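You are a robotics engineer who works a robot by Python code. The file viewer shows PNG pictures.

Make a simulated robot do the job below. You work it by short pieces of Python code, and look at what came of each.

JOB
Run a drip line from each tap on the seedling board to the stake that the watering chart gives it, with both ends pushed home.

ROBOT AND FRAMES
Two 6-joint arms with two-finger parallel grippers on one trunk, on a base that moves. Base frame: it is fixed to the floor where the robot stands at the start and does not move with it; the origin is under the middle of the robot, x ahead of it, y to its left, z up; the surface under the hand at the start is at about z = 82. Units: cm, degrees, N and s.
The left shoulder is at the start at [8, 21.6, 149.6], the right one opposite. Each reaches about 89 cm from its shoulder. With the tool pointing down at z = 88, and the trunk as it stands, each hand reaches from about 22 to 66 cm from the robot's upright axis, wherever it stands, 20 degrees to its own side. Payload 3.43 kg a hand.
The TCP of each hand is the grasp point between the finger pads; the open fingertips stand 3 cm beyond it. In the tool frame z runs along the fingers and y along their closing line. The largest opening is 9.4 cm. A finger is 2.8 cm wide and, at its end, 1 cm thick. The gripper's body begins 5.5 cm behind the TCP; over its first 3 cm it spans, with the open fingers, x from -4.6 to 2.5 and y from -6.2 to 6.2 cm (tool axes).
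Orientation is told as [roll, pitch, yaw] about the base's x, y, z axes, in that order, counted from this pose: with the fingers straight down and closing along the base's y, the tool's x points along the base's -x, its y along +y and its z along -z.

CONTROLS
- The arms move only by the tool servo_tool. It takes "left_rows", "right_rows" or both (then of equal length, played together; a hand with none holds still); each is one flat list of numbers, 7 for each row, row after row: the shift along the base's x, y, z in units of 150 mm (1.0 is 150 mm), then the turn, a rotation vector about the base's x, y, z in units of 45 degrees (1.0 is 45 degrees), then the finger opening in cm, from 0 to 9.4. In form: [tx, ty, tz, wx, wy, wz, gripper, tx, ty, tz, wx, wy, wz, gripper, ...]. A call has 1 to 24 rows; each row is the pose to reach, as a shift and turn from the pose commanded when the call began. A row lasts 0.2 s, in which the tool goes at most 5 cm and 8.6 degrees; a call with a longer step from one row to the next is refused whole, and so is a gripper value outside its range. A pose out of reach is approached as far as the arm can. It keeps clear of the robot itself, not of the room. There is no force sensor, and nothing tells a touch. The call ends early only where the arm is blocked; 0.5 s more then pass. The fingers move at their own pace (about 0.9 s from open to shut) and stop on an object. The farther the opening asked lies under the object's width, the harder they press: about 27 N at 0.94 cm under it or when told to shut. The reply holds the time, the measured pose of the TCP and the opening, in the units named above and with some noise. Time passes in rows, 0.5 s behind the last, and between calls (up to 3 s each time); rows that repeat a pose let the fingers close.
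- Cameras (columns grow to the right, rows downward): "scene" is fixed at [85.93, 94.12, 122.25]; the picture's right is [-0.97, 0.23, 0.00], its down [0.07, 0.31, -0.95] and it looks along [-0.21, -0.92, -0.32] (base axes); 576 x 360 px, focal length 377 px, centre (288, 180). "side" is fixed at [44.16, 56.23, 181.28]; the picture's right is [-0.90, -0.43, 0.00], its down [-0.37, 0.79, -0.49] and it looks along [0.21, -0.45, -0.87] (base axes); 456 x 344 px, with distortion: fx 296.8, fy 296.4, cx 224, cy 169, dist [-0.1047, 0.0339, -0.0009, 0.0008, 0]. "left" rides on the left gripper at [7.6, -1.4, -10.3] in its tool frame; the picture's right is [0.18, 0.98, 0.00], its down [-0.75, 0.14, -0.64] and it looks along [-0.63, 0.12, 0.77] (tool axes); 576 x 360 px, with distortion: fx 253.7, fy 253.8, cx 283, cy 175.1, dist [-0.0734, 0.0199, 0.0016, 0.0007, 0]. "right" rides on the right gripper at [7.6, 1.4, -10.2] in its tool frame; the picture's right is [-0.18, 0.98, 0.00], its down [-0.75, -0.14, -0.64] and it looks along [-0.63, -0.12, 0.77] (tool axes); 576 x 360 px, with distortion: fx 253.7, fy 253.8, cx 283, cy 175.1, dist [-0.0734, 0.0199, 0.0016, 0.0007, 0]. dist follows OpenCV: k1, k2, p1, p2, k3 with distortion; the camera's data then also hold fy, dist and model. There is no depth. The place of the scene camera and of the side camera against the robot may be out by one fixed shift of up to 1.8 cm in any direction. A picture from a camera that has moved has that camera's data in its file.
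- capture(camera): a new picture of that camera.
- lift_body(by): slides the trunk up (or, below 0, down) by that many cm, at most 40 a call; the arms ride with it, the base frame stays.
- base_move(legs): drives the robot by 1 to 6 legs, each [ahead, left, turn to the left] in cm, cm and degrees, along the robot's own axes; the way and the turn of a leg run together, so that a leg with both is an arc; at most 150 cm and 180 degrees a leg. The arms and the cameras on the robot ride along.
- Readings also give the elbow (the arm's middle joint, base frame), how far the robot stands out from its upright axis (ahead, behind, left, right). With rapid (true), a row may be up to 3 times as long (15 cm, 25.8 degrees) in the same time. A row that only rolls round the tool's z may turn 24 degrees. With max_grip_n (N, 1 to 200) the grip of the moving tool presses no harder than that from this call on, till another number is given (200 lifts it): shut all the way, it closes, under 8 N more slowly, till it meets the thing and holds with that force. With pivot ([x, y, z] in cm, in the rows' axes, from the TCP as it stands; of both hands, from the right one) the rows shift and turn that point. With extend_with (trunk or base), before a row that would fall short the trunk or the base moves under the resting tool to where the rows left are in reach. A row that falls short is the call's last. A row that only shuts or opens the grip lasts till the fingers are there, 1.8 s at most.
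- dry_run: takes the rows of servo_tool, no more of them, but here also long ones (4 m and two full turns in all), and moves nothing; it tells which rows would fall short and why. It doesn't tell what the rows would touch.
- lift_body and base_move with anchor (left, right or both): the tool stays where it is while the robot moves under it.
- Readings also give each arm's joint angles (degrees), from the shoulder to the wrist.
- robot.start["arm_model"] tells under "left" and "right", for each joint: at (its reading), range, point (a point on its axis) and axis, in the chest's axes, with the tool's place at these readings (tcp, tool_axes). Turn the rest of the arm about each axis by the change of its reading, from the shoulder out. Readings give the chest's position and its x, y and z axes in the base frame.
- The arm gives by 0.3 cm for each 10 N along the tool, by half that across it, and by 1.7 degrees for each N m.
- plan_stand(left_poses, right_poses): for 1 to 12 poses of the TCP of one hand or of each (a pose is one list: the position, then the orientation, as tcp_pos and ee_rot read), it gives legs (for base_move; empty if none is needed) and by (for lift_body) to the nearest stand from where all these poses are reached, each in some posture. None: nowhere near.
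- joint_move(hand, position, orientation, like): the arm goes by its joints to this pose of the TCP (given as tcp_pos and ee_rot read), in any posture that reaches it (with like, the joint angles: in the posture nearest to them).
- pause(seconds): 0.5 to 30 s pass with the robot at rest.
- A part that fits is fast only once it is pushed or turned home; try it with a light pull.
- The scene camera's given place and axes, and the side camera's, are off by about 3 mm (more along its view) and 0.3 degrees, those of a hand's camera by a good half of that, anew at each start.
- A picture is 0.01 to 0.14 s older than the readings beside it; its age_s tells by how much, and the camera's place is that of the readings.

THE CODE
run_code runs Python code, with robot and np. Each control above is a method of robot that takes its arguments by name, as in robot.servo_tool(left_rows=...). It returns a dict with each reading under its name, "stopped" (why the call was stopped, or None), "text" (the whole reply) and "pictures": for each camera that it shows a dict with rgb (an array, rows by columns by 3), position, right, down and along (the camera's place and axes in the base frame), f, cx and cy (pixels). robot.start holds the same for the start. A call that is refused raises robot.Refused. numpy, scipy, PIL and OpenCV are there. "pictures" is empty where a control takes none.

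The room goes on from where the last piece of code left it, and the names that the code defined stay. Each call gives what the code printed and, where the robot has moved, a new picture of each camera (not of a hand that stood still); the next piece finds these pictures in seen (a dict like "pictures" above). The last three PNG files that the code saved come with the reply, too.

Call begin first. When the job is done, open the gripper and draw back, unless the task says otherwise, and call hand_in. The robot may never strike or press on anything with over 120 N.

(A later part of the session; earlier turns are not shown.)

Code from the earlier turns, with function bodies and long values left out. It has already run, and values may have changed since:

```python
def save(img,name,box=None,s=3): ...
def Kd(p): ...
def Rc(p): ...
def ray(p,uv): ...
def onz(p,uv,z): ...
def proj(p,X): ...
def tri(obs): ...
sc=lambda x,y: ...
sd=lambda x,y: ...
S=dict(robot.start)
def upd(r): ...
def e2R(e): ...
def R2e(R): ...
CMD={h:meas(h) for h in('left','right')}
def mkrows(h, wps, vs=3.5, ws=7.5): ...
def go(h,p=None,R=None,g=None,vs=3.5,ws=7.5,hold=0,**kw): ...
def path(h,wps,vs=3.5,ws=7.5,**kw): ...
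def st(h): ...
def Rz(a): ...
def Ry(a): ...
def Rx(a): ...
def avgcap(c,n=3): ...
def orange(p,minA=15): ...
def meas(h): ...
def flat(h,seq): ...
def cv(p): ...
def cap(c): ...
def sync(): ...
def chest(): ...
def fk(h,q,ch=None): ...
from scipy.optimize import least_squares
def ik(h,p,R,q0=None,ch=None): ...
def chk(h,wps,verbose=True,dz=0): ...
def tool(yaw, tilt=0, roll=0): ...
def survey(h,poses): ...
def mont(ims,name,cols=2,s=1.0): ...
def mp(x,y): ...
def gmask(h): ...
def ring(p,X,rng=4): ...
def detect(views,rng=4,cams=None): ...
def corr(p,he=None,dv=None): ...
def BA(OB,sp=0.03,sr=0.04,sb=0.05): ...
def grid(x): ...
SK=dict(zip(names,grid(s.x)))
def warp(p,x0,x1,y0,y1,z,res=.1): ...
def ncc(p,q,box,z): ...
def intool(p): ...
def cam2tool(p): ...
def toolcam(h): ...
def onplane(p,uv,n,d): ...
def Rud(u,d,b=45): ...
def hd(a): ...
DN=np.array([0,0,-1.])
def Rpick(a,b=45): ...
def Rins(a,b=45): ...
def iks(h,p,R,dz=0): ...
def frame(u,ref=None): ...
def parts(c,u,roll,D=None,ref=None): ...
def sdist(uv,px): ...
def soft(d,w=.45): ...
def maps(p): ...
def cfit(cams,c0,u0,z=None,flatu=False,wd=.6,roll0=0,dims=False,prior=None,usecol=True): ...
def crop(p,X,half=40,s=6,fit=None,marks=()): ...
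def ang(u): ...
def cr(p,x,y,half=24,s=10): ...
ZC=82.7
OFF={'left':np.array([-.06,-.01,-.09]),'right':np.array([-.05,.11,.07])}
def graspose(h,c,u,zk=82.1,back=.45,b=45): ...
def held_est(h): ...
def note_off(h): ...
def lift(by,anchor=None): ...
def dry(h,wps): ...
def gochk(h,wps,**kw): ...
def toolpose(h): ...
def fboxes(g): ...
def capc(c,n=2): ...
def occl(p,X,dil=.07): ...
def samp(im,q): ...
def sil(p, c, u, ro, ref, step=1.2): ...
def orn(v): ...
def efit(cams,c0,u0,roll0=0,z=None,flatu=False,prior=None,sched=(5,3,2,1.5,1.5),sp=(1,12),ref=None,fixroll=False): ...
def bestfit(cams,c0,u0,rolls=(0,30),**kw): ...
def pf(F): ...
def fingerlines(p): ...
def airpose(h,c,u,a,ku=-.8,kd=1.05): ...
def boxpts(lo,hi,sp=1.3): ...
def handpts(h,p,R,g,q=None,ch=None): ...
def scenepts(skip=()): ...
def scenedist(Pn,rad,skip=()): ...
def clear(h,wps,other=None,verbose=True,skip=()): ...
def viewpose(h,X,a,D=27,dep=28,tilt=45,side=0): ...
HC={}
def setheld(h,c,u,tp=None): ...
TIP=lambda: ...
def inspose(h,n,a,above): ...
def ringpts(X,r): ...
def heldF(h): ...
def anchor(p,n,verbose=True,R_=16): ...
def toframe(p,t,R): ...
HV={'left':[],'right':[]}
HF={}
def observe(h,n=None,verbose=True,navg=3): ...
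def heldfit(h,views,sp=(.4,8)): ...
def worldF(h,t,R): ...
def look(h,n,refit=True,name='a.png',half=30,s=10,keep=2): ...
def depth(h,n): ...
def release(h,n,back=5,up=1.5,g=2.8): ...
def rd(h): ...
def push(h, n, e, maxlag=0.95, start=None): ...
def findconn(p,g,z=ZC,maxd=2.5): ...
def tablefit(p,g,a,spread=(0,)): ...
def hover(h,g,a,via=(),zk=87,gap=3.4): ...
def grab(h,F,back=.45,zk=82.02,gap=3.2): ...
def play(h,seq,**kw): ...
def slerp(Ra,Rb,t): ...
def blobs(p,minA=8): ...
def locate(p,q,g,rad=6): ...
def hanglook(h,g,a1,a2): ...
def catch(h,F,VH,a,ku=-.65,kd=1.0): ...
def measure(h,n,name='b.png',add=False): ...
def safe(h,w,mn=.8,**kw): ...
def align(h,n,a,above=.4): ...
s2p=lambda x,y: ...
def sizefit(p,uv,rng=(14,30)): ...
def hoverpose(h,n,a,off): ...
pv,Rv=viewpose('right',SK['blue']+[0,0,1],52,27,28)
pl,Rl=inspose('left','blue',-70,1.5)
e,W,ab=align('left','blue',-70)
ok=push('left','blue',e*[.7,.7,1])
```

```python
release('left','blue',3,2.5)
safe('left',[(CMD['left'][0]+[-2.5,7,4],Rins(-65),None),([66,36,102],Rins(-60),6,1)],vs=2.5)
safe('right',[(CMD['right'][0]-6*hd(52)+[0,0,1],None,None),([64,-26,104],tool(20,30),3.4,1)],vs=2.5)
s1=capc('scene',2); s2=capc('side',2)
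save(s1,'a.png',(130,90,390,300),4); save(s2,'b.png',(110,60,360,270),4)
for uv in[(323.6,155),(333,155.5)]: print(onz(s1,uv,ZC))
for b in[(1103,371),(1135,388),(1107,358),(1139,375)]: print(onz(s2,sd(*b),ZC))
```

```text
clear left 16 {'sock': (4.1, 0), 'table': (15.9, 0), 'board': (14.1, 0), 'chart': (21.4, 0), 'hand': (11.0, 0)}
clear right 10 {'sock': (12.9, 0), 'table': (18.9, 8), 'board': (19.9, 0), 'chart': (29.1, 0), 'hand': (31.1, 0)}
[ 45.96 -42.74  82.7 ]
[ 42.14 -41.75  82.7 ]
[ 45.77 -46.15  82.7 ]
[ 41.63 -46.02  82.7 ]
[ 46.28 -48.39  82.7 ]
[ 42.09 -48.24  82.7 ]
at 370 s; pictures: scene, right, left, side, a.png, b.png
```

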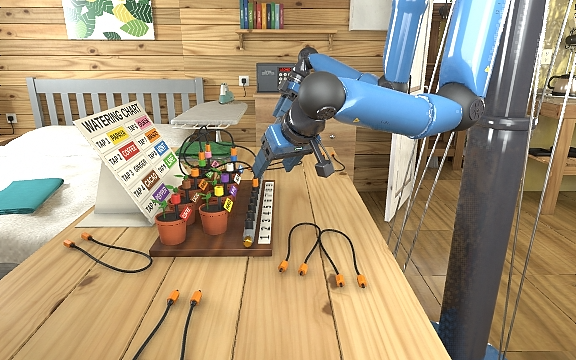

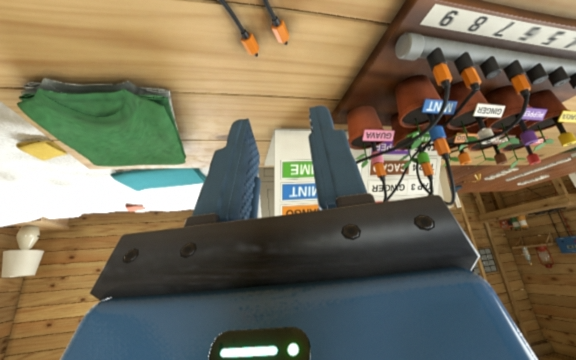

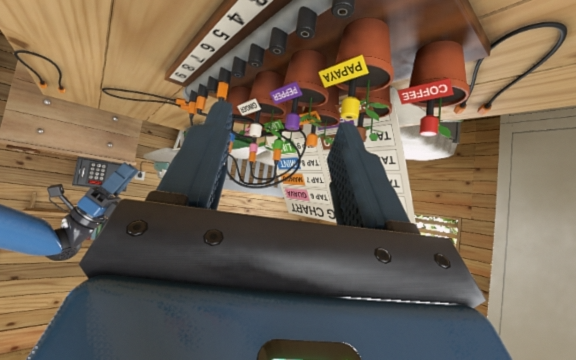

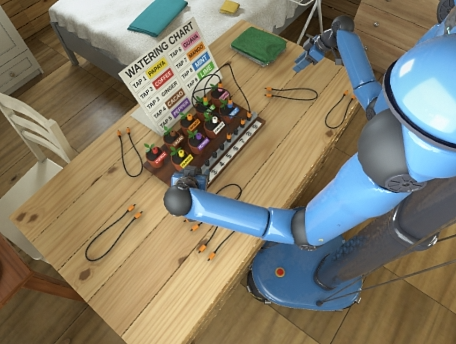

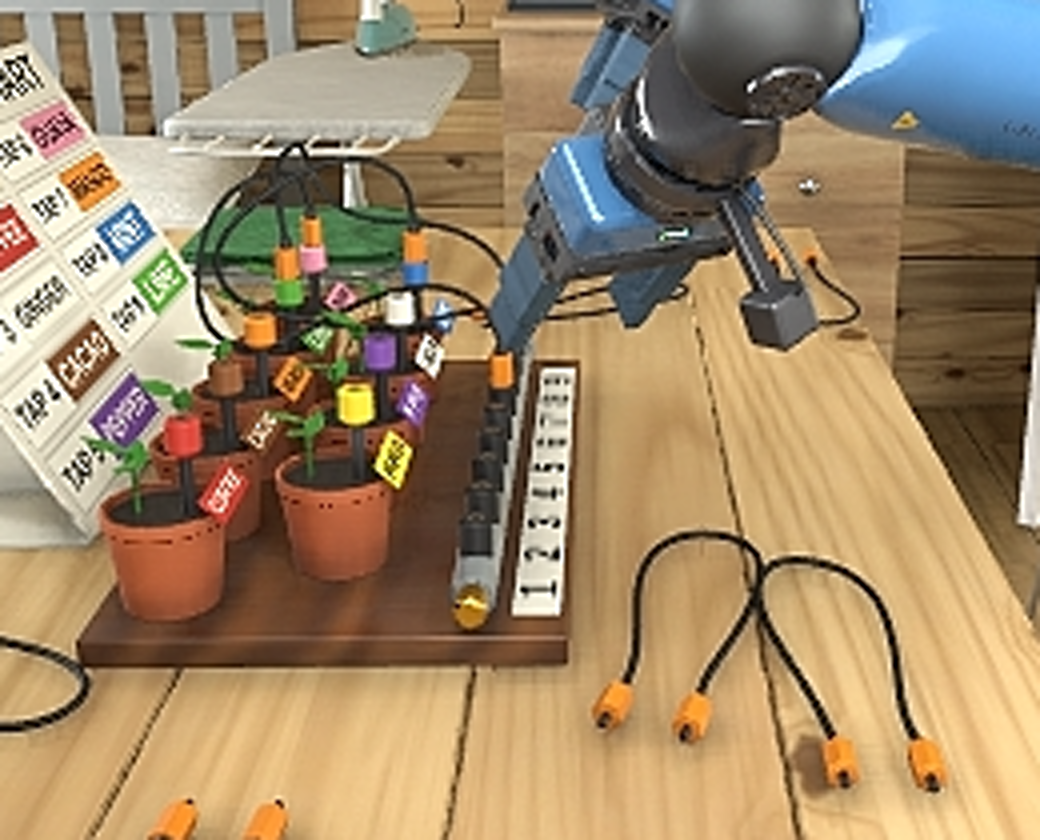

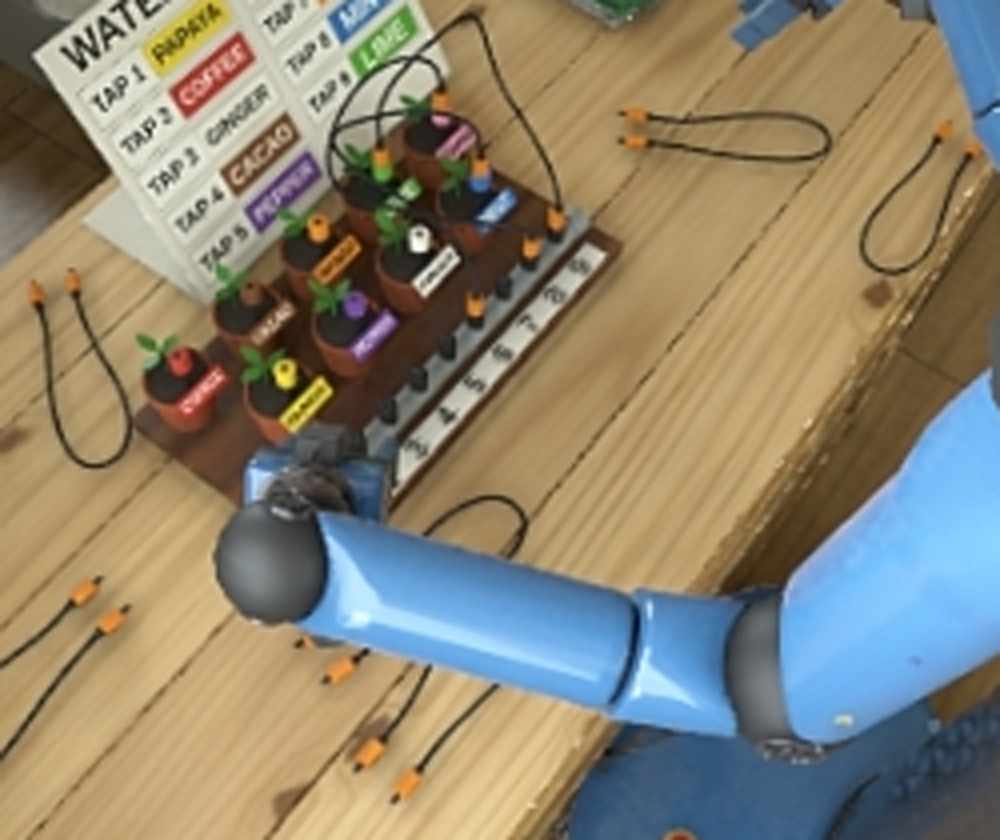

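```python
via=[([56,-40,98],tool(60,-10),3.4)]
F=hover('right',[45.8,-46],-85,via)
```

```text
clear right 21 {'sock': (24.2, 0), 'table': (5.2, 17), 'board': (23.3, 0), 'chart': (34.5, 0), 'hand': (29.8, 15)}
c [ 45.95 -45.14  82.7 ] u [-0.02 -1.    0.  ] az -91.2 roll -21 rms 0.39 n [111] sd [ 0.    0.01  1.   12.    0.32  0.89]
at 374 s; pictures: scene, right, side, a.png
```

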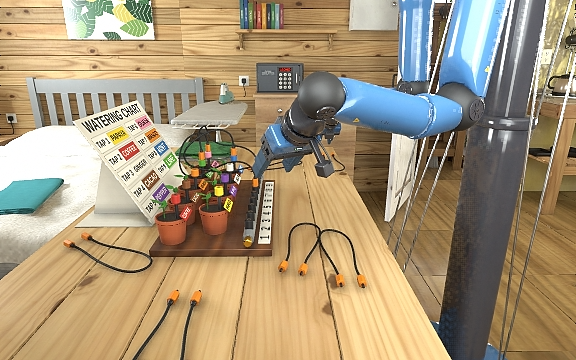

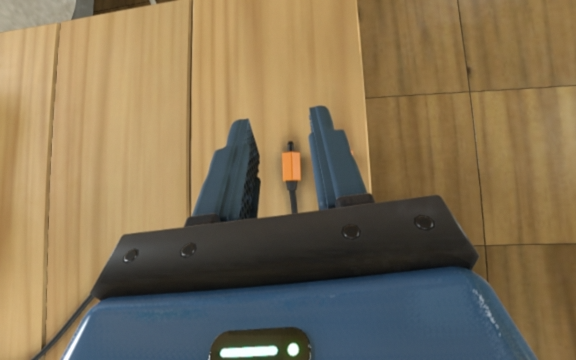

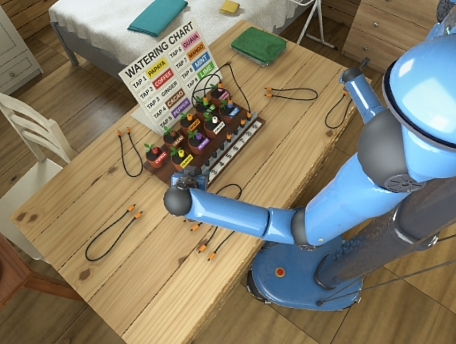

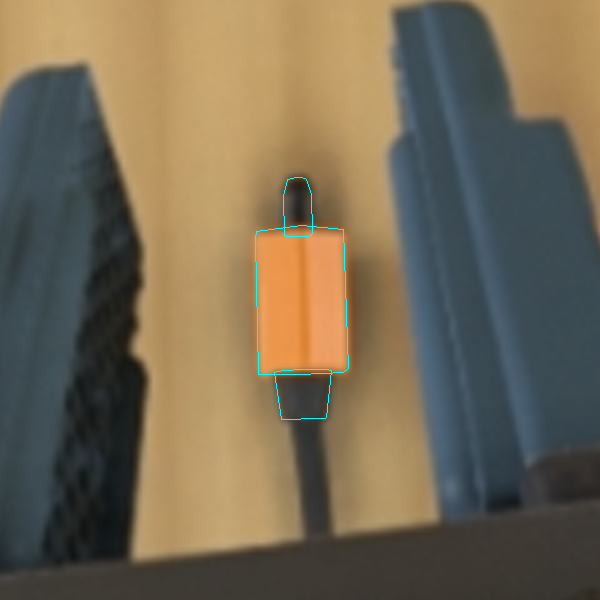

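```python
grab('right',F,back=.25,zk=81.95); assert S['right_finger_gap']>1.1
w=[([51,-42,100],tool(75,-15),None),([54,-34,112],tool(70,30),None),([57,-24,124],tool(70,55),None),([58,0,125],tool(70,52),None),([59,17,124.3],Rins(25),None,3)]
clear('right',w); chk('right',w); print(dry('right',w)['text'])
```

```text
c [ 45.97 -45.2   82.7 ] u [-0.03 -1.    0.  ] az -91.4 roll -24 rms 0.6 n [129] sd [ 0.01  0.01  1.   12.    0.26  1.58]
gap 1.42 (array([-0.69,  0.  ,  2.65]), array([ 0.71, -0.  ,  0.71]))
clear right 39 {'sock': (30.7, 29), 'table': (7.0, 0), 'board': (30.6, 0), 'chart': (44.1, 1), 'hand': (18.2, 35)}
chk right n 23 worst margin -24.2 (8, array([  53.,   16.,    0.,  114.,   60., -139.,  -79.])) end q [ -47.    7.    0.  141.  -16. -105.   12.] elbow z 112.9 jump 21
right hand would fall short: row 5, 6, 7, 8, 9, 10, 11, 12, 13, 14, 15, 16, 17, 18, 19, 20, 21, 22 (row 5: joint 5 at its end (1 is at the shoulder); short by 2.6 cm and 8.0 degrees; another posture of the arm reaches the last pose; with extend_with the robot looks for a place from which the rows are in reach)
at 379 s; pictures: scene, right, side, a.png
```

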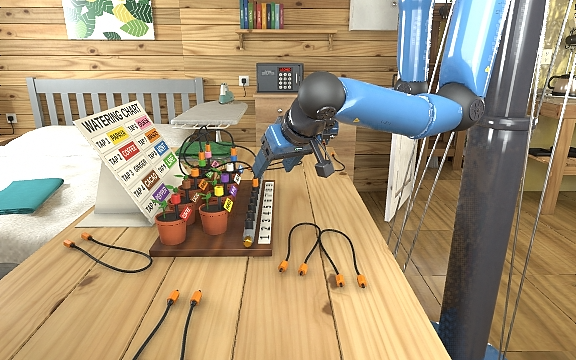

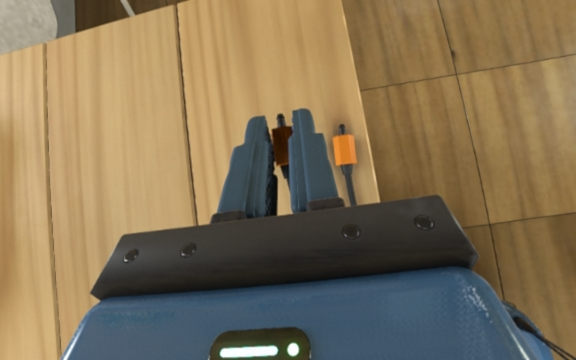

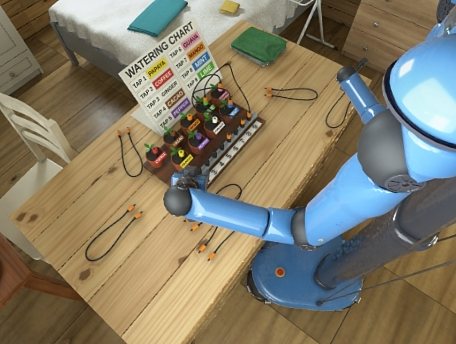

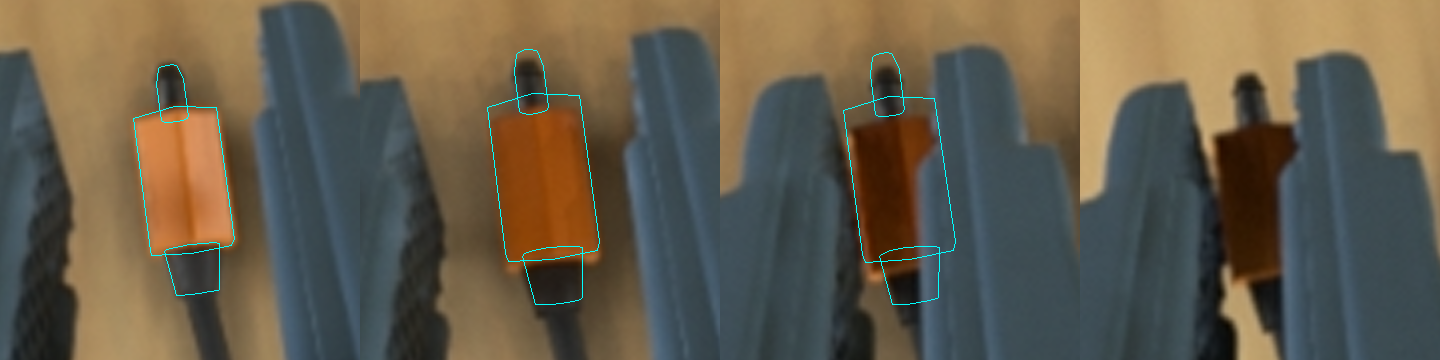

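```python
def wpath(h,pts,Rend,qseed=None,mid=None,g=None,hold=3,step=4):
    # TCP goes through pts; wrist joints blend from now to the end posture (through mid, if given)
    q=np.array(S[h+'_joint angles'],float); ch=chest(); pe=np.array(pts[-1],float)
    sols=[s for s in iks(h,pe+OFF[h],Rend) if s[1]>0 and s[0][5]<0]; qe=np.array(sols[0][0]) if qseed is None else qseed
    qe=ik(h,pe+OFF[h],Rend,qe)[0]; Pn=np.r_[[CMD[h][0]],np.array(pts,float)]; L=np.r_[0,np.cumsum(np.linalg.norm(np.diff(Pn,axis=0),axis=1))]
    n=max(3,int(L[-1]/step),int(np.abs(qe-q)[4:].max()/12)); w0=q[4:].copy(); out=[]
    for t in np.linspace(0,1,n+1)[1:-1]:
        p=np.array([np.interp(t*L[-1],L,Pn[:,k]) for k in range(3)])
        wq=w0+(qe[4:]-w0)*t if mid is None else np.array([np.interp(t,[0,.5,1],[w0[k],mid[k],qe[4+k]]) for k in range(3)])
        f=lambda x:fk(h,np.r_[x[0],x[1],0,x[2],wq],ch)[0]-p-OFF[h]
        x=least_squares(f,q[[0,1,3]],method='lm').x; q=np.r_[x[0],x[1],0,x[2],wq]; out.append((p,fk(h,q,ch)[1],g))
    return out+[(pe,Rend,g,hold)]
w=wpath('right',[[52,-43,100],[56,-34,116],[58,-20,124],[59,0,124],[59,17,124.3]],Rins(25),mid=[10,-100,-70])
clear('right',w); chk('right',w); print(dry('right',w)['text'])
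```

```text
clear right 43 {'sock': (29.8, 32), 'table': (6.8, 0), 'board': (30.2, 0), 'chart': (43.8, 2), 'hand': (18.2, 39)}
chk right n 23 worst margin -11.6 (12, array([   6.,  -11.,    0.,  159.,    2., -101.,  -46.])) end q [ -47.    7.    0.  141.  -16. -105.   12.] elbow z 112.9 jump 9
right hand would fall short: row 9, 10, 11, 12, 13, 14, 15, 16, 17, 18, 19, 20, 21, 22, 23 (row 9: joint 3 at its end (1 is at the shoulder); short by 2.2 cm and 4.0 degrees; another posture of the arm reaches the last pose; with extend_with the robot looks for a place from which the rows are in reach)
at 379 s; pictures: scene, side
```

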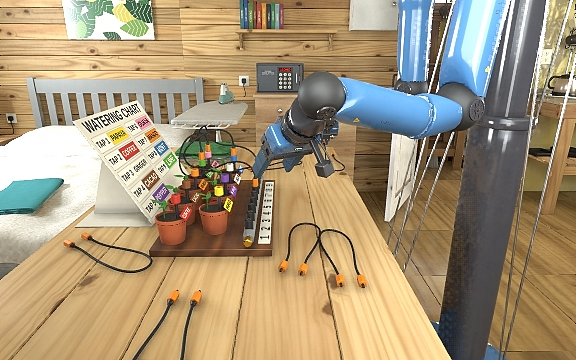

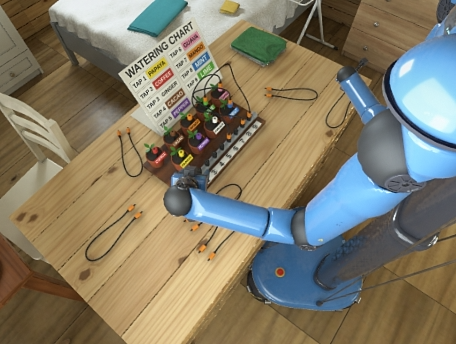

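```python
w=wpath('right',[[52,-42,100],[58,-30,108],[61,-15,109],[61,2,111],[59,17,124.3]],Rins(25),mid=[10,-105,-60])
clear('right',w); chk('right',w); print(dry('right',w)['text'])
```

```text
clear right 43 {'sock': (18.3, 27), 'table': (6.7, 0), 'board': (23.2, 22), 'chart': (38.9, 21), 'hand': (18.2, 39)}
chk right n 23 worst margin 6.1 (19, array([ -47.,    7.,    0.,  141.,  -16., -105.,   12.])) end q [ -47.    7.    0.  141.  -16. -105.   12.] elbow z 112.9 jump 8
every row is in reach
at 379 s; pictures: scene, side
```

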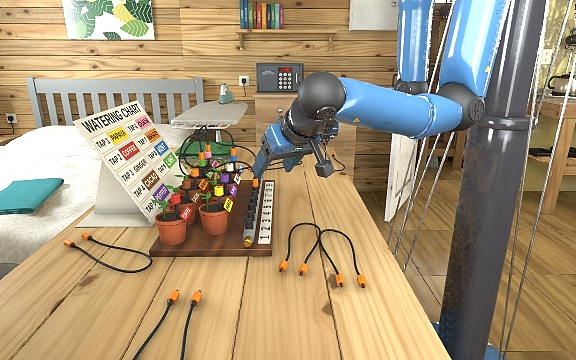

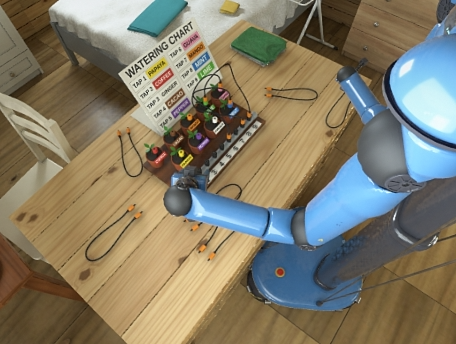

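```python
gochk('right',w,vs=2.1,ws=6); note_off('right')
safe('left',[([65,31,97],Rins(-75),6,3)]); upd(robot.pause(seconds=3))
v0=capc('left',2); s1=capc('scene',2); s2=capc('side',2)
save(v0,'a.png',None,2)
```

```text
clear left 6 {'sock': (6.7, 2), 'table': (12.2, 2), 'board': (10.4, 2), 'chart': (28.4, 2), 'hand': (17.8, 2)}
at 394 s; pictures: scene, right, left, side, a.png
```

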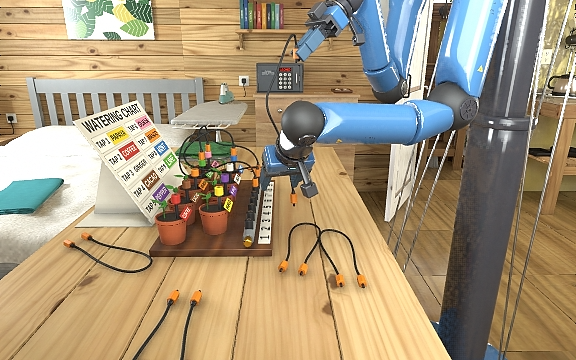

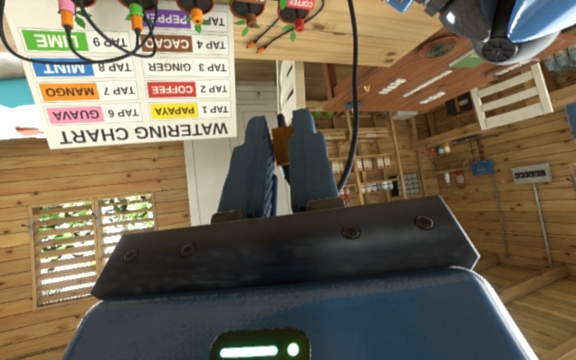

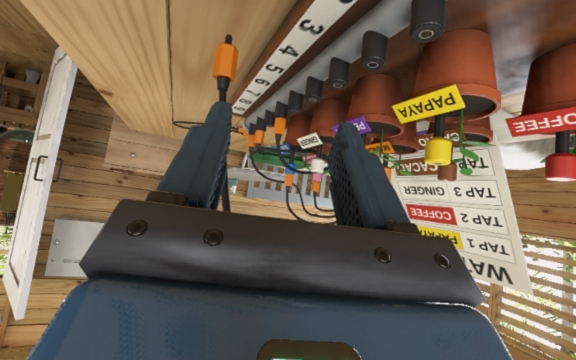

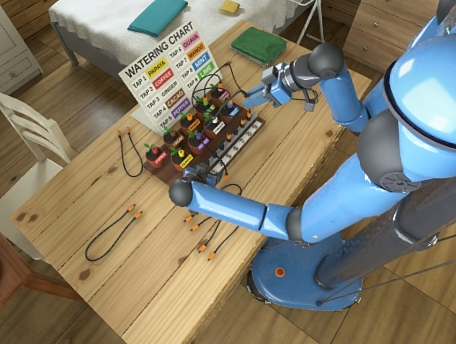

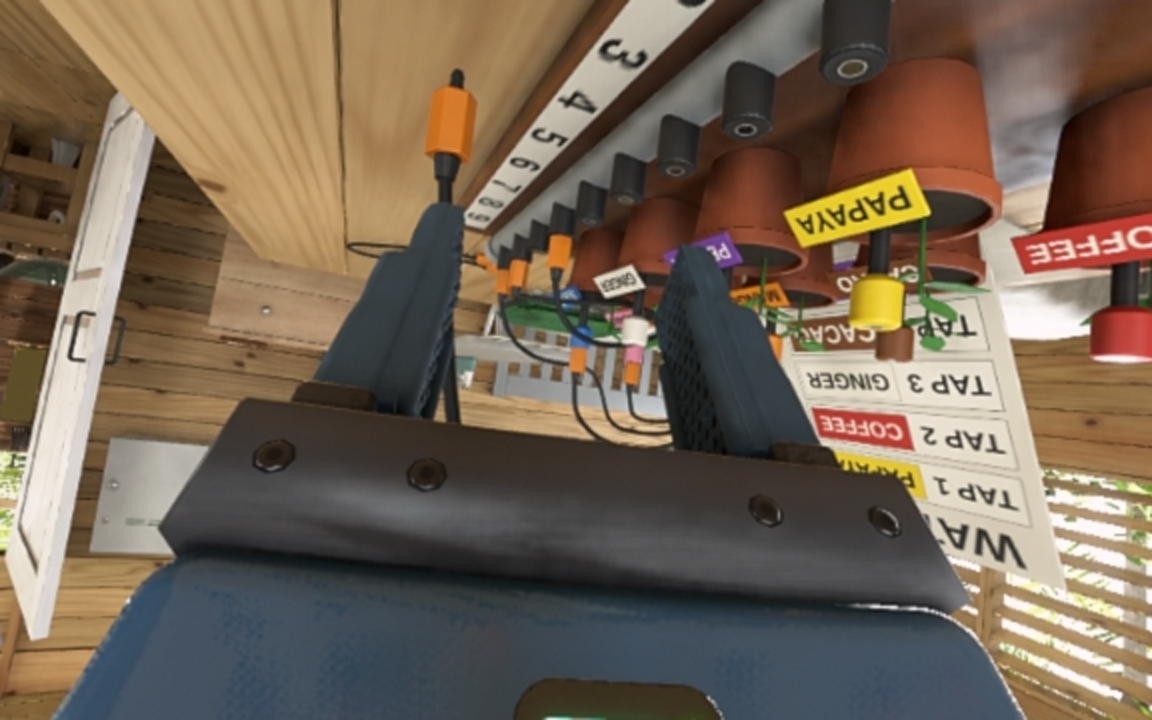

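```python
def hang2(h,v0,uv,a,D=7.5,up=3.5,pre=()):
    F0=sizefit(v0,uv,(12,32)); pf(F0); B=F0['c']
    safe(h,list(pre)+[(B-D*hd(a)+[0,0,up]-OFF[h],Rins(a),5,3)],vs=2); v1=capc(h,2)
    F=bestfit([v0,v1],B,DN,sp=(.4,5)); pf(F)
    mont([crop(v,F['c'],40,6,F)[::-1,::-1] for v in(v0,v1)],'a.png',2); return F,[v0,v1]
F,VH=hang2('left',v0,(225.5,61),-62,pre=[(CMD['left'][0]-3*hd(-75),None,None)])
```

```text
c [61.91 25.03 90.1 ] u [-0.07  0.13 -0.99] az 117.4 roll 28 rms 0.16 n [112] sd [0.01 0.08 0.04 0.29 1.12 3.  ]
clear left 8 {'sock': (6.7, 0), 'table': (8.6, 4), 'board': (7.9, 4), 'chart': (29.1, 0), 'hand': (17.9, 0)}
c [61.89 25.26 90.24] u [-0.07  0.11 -0.99] az 123.9 roll 31 rms 0.32 n [113, 114] sd [0.01 0.01 0.01 0.28 0.61 0.85]
at 396 s; pictures: scene, left, side, a.png
```

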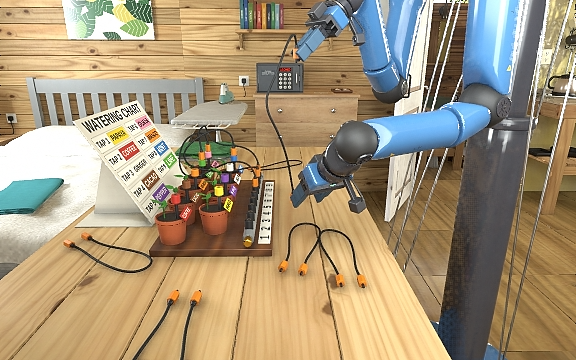

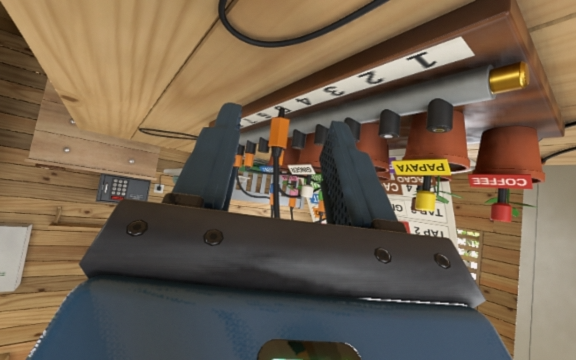

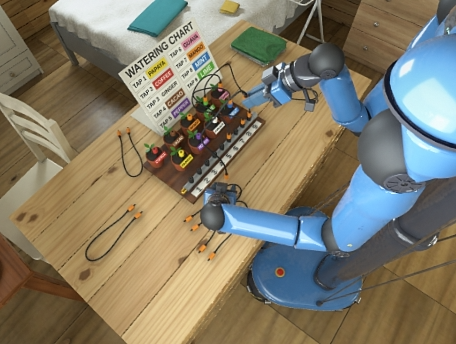

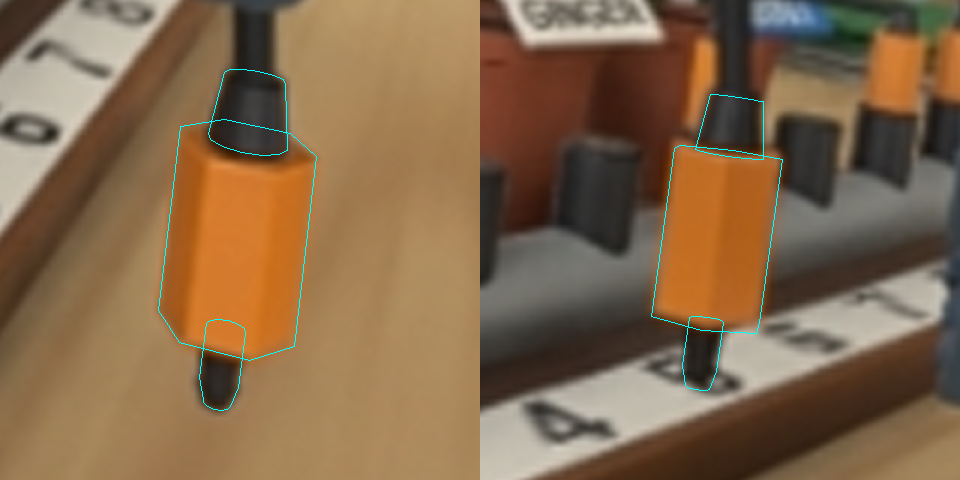

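```python
catch('left',F,VH,-62)
pr,Rr=hoverpose('right','T7',58,[-5.5,0,1.5]); pl,Rl=viewpose('left',SK['T7']+[-1,0,1],-74,28,24)
safe('left',[(CMD['left'][0]+[1,2,5],None,None)],vs=2)
safe('right',[([62,9,114],tool(35,45),None),([64,3,102],Rins(52),None),(pr,Rr,None,3)],vs=2.5)
safe('left',[(pl,Rl,None,3)],vs=2)
F=measure('right','T7')
```

```text
clear left 8 {'sock': (7.2, 4), 'table': (7.1, 4), 'board': (5.8, 4), 'chart': (30.2, 4), 'hand': (17.9, 4)}
c [61.87 25.36 90.23] u [-0.07  0.08 -0.99] az 128.6 roll 30 rms 0.56 n [115, 110, 134, 15] sd [0.01 0.01 0.01 0.29 0.61 0.64]
gap 1.44 (array([-0.23, -0.  ,  2.75]), array([ 0.71, -0.  ,  0.71]))
clear left 3 {'sock': (8.5, 0), 'table': (8.7, 0), 'board': (7.5, 0), 'chart': (31.3, 0), 'hand': (16.7, 2)}
clear right 19 {'sock': (4.4, 15), 'table': (8.0, 15), 'board': (6.2, 15), 'chart': (27.5, 15), 'hand': (16.4, 0)}
clear left 8 {'sock': (6.4, 4), 'table': (12.4, 0), 'board': (10.6, 0), 'chart': (26.8, 4), 'hand': (10.2, 4)}
anchor right [0. 0. 0.] []
anchor left [-0.09 -0.02 -0.05] [('T5', np.float64(0.85), [-0.5, -0.0]), ('T7', np.float64(0.75), [0.1, -0.1])]
held right c [-0.62 -0.14  2.62] beta 45.5 uy -0.0 tip [ 0.81 -0.15  4.03] roll 22 rms 0.62 [53, 67] [0.02 0.01 0.02 0.42 0.78 2.38]
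at 415 s; pictures: scene, right, left, side, a.png, b.png
```

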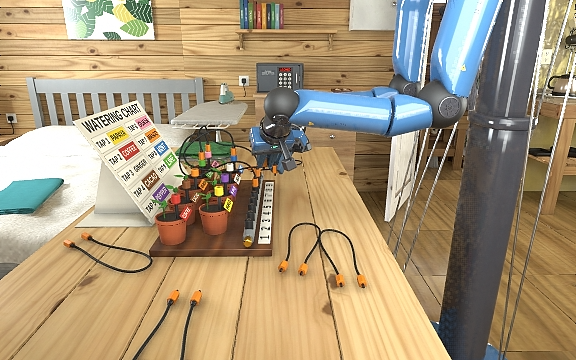

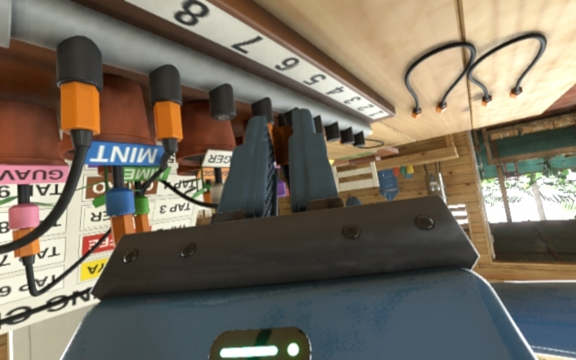

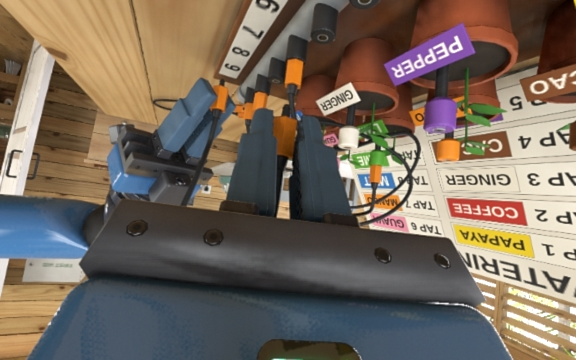

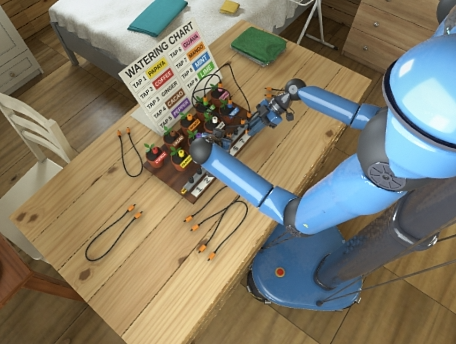

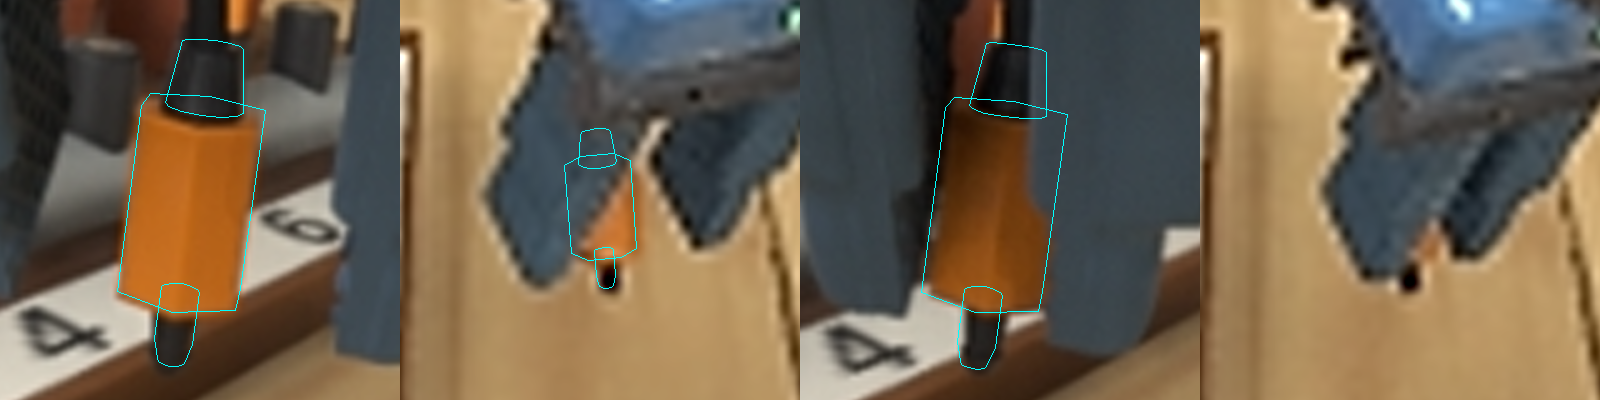

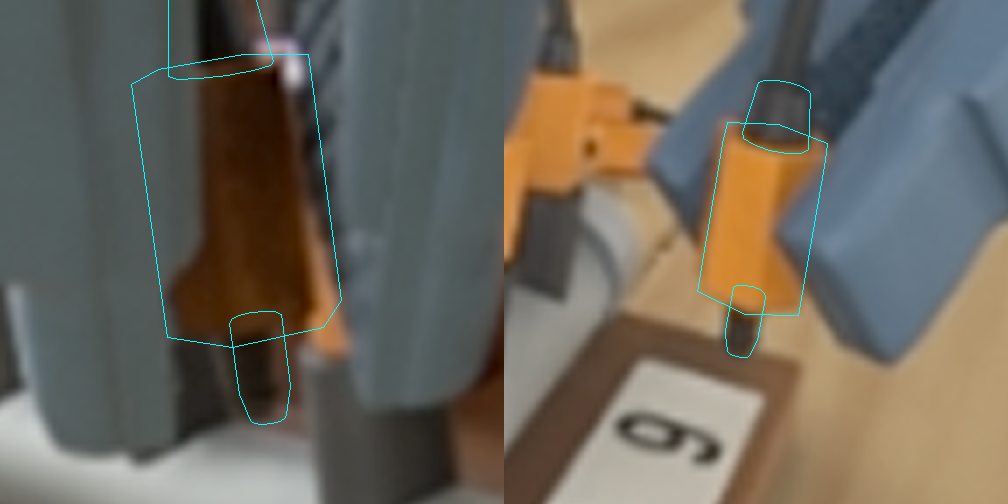

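```python
Y0={'left':.035,'right':-.05}
def heldfit(h,views,sp=(.4,8)):
    c,u=HC[h]
    F=bestfit(views,c,u,rolls=(0,20,40),ref=np.array([0,1.,0]),sp=sp,prior=lambda c,u:np.array([(c[1]-Y0[h])/.02]*6+[u[1]/.012]*4))
    HC[h]=(F['c'],F['u']); HF[h]=F
    print('held',h,'c',F['c'],'beta',round(np.degrees(np.arctan2(F['u'][0],F['u'][2])),1),'uy',round(np.degrees(F['u'][1]),1),'tip',F['tip'],'roll',round(F['roll']),'rms',round(F['rms'],2),F['n'],F['sd'])
    return F
heldfit('right',HV['right'])
pr,Rr=hoverpose('right','T7',10,[-4,0,1.5]); safe('right',[(pr,Rr,None)],vs=2)
e,W,ab=align('right','T7',10)
```

```text
held right c [-0.72 -0.06  2.68] beta 46.1 uy -0.0 tip [ 0.73 -0.06  4.07] roll 18 rms 0.59 [53, 65] [0.01 0.01 0.02 0.27 0.74 2.65]
clear right 7 {'sock': (3.8, 6), 'table': (8.0, 0), 'board': (6.2, 0), 'chart': (26.9, 5), 'hand': (6.1, 6)}
clear right 6 {'sock': (1.3, 2), 'table': (6.9, 2), 'board': (5.1, 2), 'chart': (22.8, 2), 'hand': (4.1, 2)}
held right c [-0.73 -0.05  2.73] beta 47.6 uy -0.2 tip [ 0.76 -0.06  4.09] roll 18 rms 0.56 [58, 22, 70] [0.01 0.01 0.01 0.22 0.5  2.21]
tip-socket [-0.05 -0.05  0.35] axis [-1.4 -0.7] tool-cmd [-0.03 -0.03 -0.02] anch 0 2
at 419 s; pictures: scene, right, side, a.png
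```

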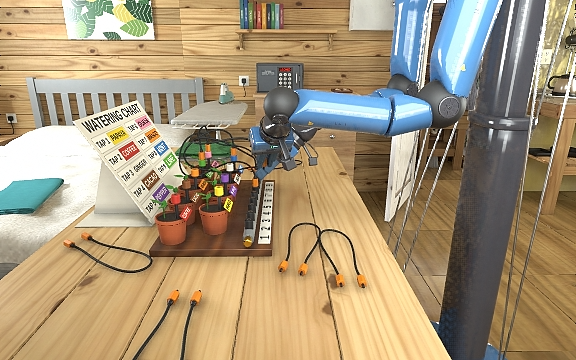

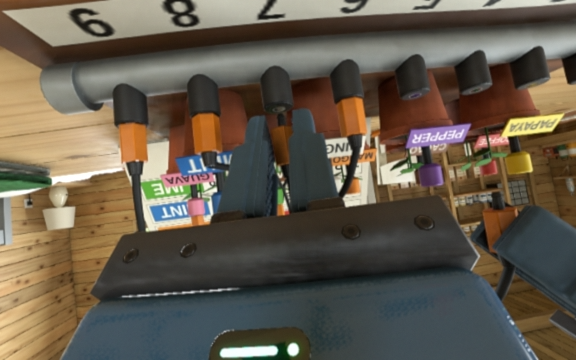

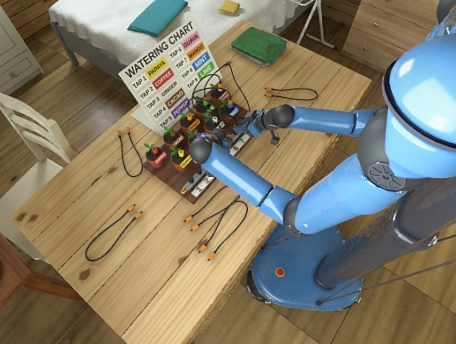

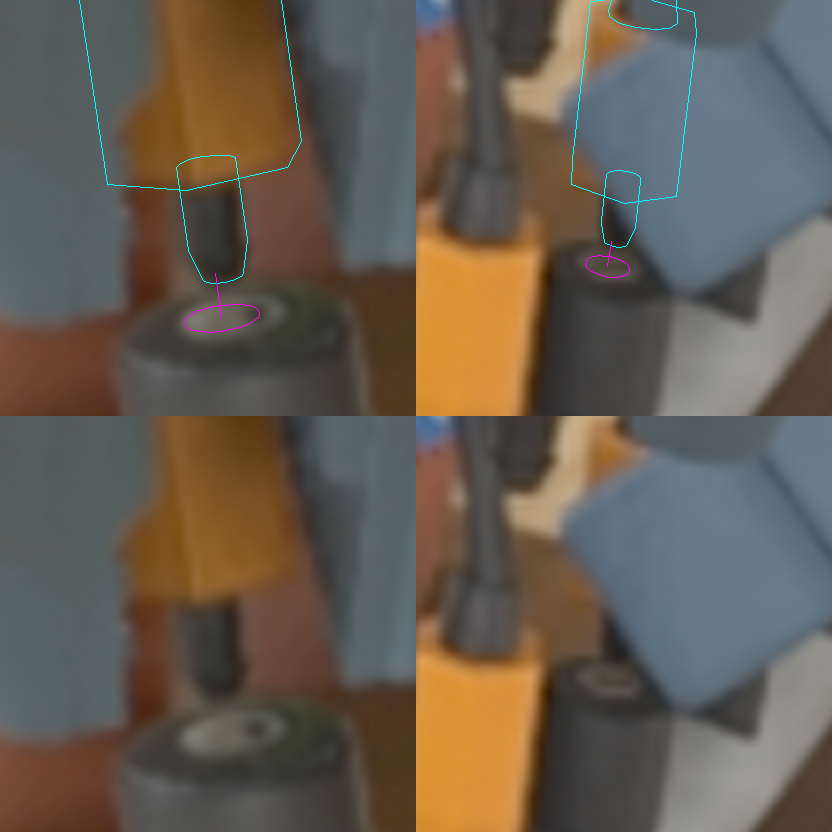

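```python
ok=push('right','T7',np.array([-.06,.06,.35])); print(ok)
```

```text
cmd depth 0.55 real 0.41 lag [0.1  0.01 0.14] gap 1.42
cmd depth 1.15 real 0.55 lag [-0.06  0.03  0.6 ] gap 1.42
cmd depth 1.45 real 0.95 lag [-0.06  0.04  0.5 ] gap 1.42
cmd depth 1.60 real 0.98 lag [-0.1   0.03  0.62] gap 1.42
cmd depth 0.71 real 0.95 lag [ 0.05 -0.02 -0.23] gap 1.42
cmd depth 0.98 real 0.91 lag [0.07 0.   0.07] gap 1.42
True
at 425 s; pictures: scene, right, side, b.png
```

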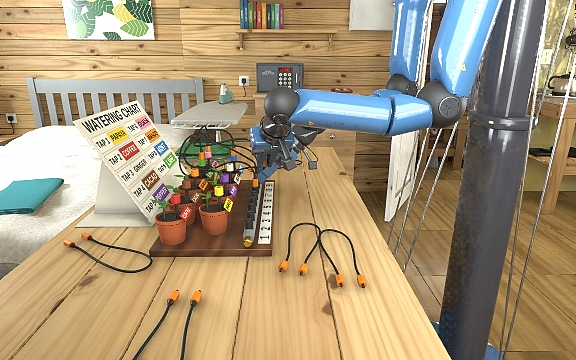

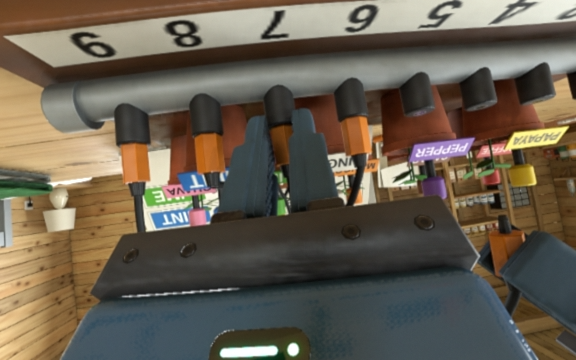

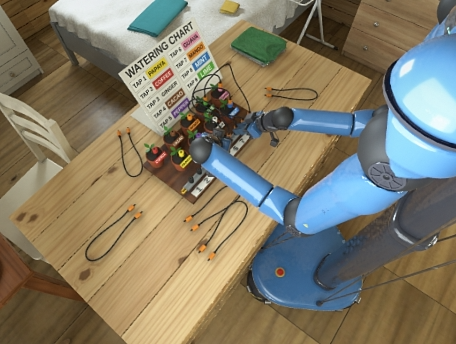

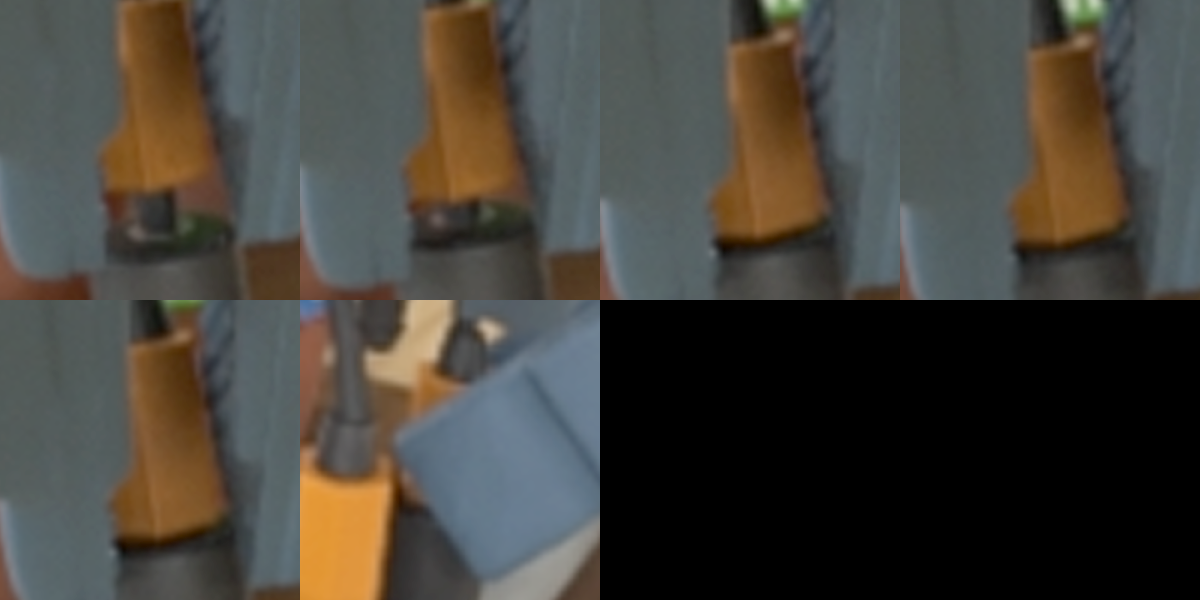

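```python
release('right','T7',5,1.5,2.5)
lift(-10,'both')
pv,Rv=viewpose('right',SK['orange']+[0,0,1],38,28,33)
pl,Rl=inspose('left','orange',-78,1.5)
safe('right',[([63,2,97],Rins(30),1.5),([65,-2,106],Rins(38),1.5,1)],vs=2.5)
safe('left',[(CMD['left'][0]+[1,1,7],None,None),(pl+[0,1,5],Rl,None),(pl,Rl,None,3)],vs=2)
safe('right',[(pv+[-4,-3,1.5],Rv,None),(pv,Rv,None,3)],vs=2.5)
F=measure('left','orange')
```

```text
chest z 139.3 {'left': array([-0.04,  0.1 ,  0.25]), 'right': array([-0.08,  0.12,  0.13])}
clear right 9 {'sock': (4.4, 0), 'table': (8.8, 0), 'board': (7.0, 0), 'chart': (28.4, 0), 'hand': (8.9, 0)}
clear left 16 {'sock': (2.4, 12), 'table': (14.8, 12), 'board': (13.0, 12), 'chart': (12.7, 12), 'hand': (15.2, 1)}
clear right 12 {'sock': (9.8, 3), 'table': (16.0, 3), 'board': (20.1, 0), 'chart': (24.0, 8), 'hand': (6.1, 8)}
anchor left [-0.01  0.04 -0.13] [('white', np.float64(0.98), [0.0, 0.0]), ('orange', np.float64(0.96), [0.0, -0.0])]
anchor right [-0.04  0.08  0.02] [('brown', np.float64(0.9), [-0.0, -0.1]), ('orange', np.float64(0.97), [0.1, 0.0])]
held left c [-0.24  0.04  2.84] beta 51.6 uy -0.6 tip [1.34 0.02 4.09] roll -9 rms 0.67 [68, 50] [0.01 0.01 0.02 0.28 0.7  2.37]
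at 439 s; pictures: scene, right, left, side, b.png
```

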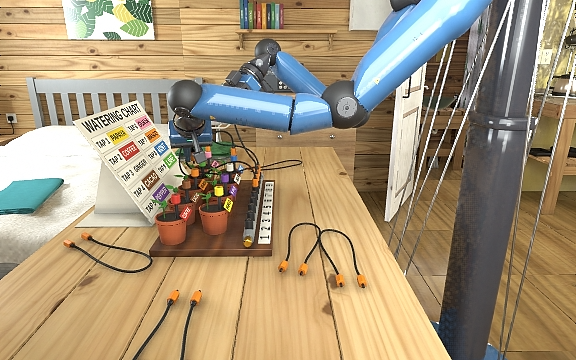

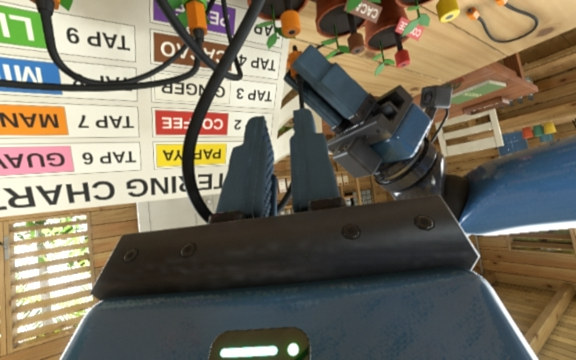

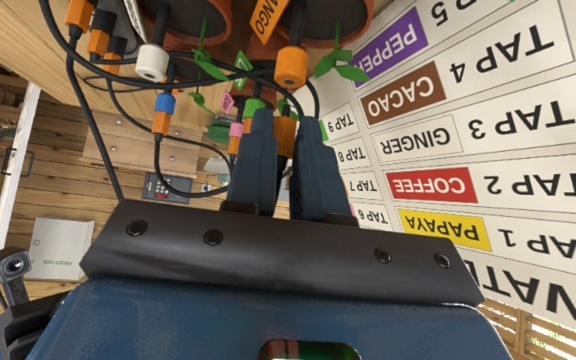

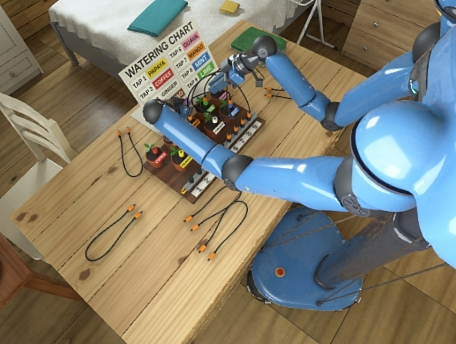

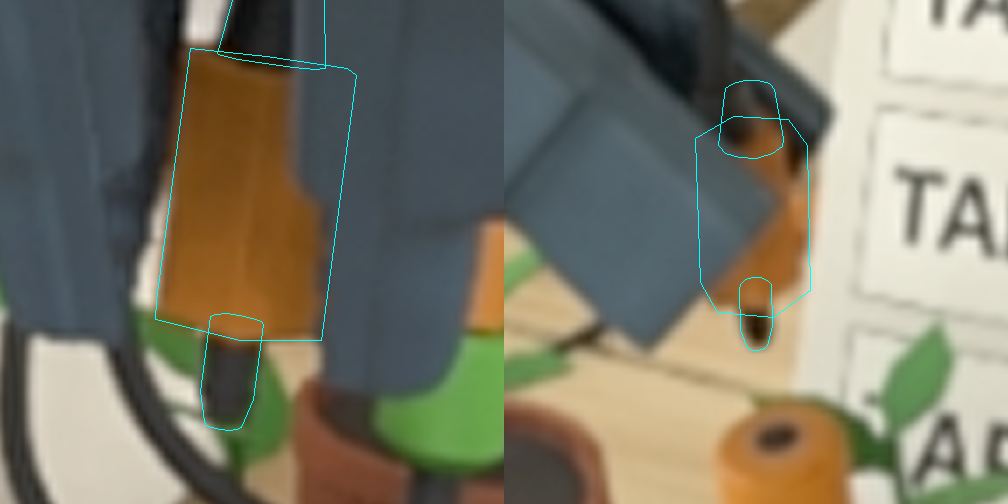

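```python
def croppx(p,X,half,s,x,y,flip=True):
    u=proj(p,X); x0=int(round(u[0]))-half; y0=int(round(u[1]))-half; N=2*half*s
    x=x%N; y=y%N
    if flip: x=N-1-x; y=N-1-y
    return np.array([(x+.5)/s+x0-.5,(y+.5)/s+y0-.5])
F=HF['left']; Xc=F['c']+.5*F['u']; vb=HV['left'][1]
tp=onplane(vb,croppx(vb,Xc,36,7,757,338),[0,1,0],Y0['left']); cl=onplane(vb,croppx(vb,Xc,36,7,727,112),[0,1,0],Y0['left'])
u=(tp-cl)/np.linalg.norm(tp-cl); print(tp,cl,np.linalg.norm(tp-cl),np.degrees(np.arctan2(u[0],u[2])))
HC['left']=(F['tip']-TIP()*u,u); F=heldfit('left',HV['left'],sp=(.05,.5))
mont([np.clip(255*(crop(v,F['c']+.5*F['u'],36,7,F)/255.)**.75,0,255)[::-1,::-1] for v in HV['left']],'b.png',2)
```

```text
[1.27 0.04 4.06] [-1.22  0.04  1.65] 3.4661661988133288 46.01369378724611
held left c [-0.23  0.04  2.83] beta 51.1 uy -0.5 tip [1.33 0.02 4.09] roll 50 rms 0.68 [68, 49] [0.01 0.01 0.02 0.25 0.69 2.35]
at 439 s; pictures: b.png
```

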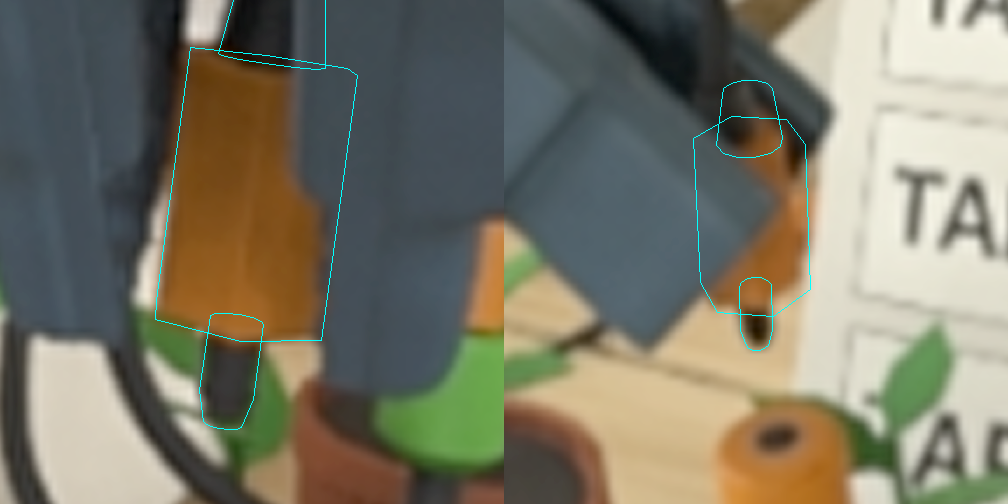

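```python
_sil=sil
def sil(p,c,u,ro,ref,step=1.2):
    A=_sil(p,c,u,ro,ref,step)
    if len(A)==0: return A
    uvc=proj(p,parts(c,u,ro,None,ref)[2]); ax=proj(p,c-u)-proj(p,c); ax/=np.linalg.norm(ax)+1e-9
    v=c-p['position']; v/=np.linalg.norm(v)
    bad=(A[:,0]==0)&(A[:,6:8]@ax>.5)&((sdist(uvc,A[:,4:6])<1.5)|(abs(u[2])>.3))&(v@u>.02)
    return A[~bad]
HC['left']=(np.array([1.28,.035,4.07])-TIP()*u,u); F=heldfit('left',HV['left'],sp=(.1,2))
mont([np.clip(255*(crop(v,F['c']+.5*F['u'],36,7,F)/255.)**.75,0,255)[::-1,::-1] for v in HV['left']],'b.png',2)
```

```text
held left c [-0.23  0.04  2.79] beta 49.7 uy -0.5 tip [1.3  0.02 4.09] roll 41 rms 0.61 [52, 46] [0.01 0.01 0.02 0.25 0.67 6.08]
at 439 s; pictures: b.png
```

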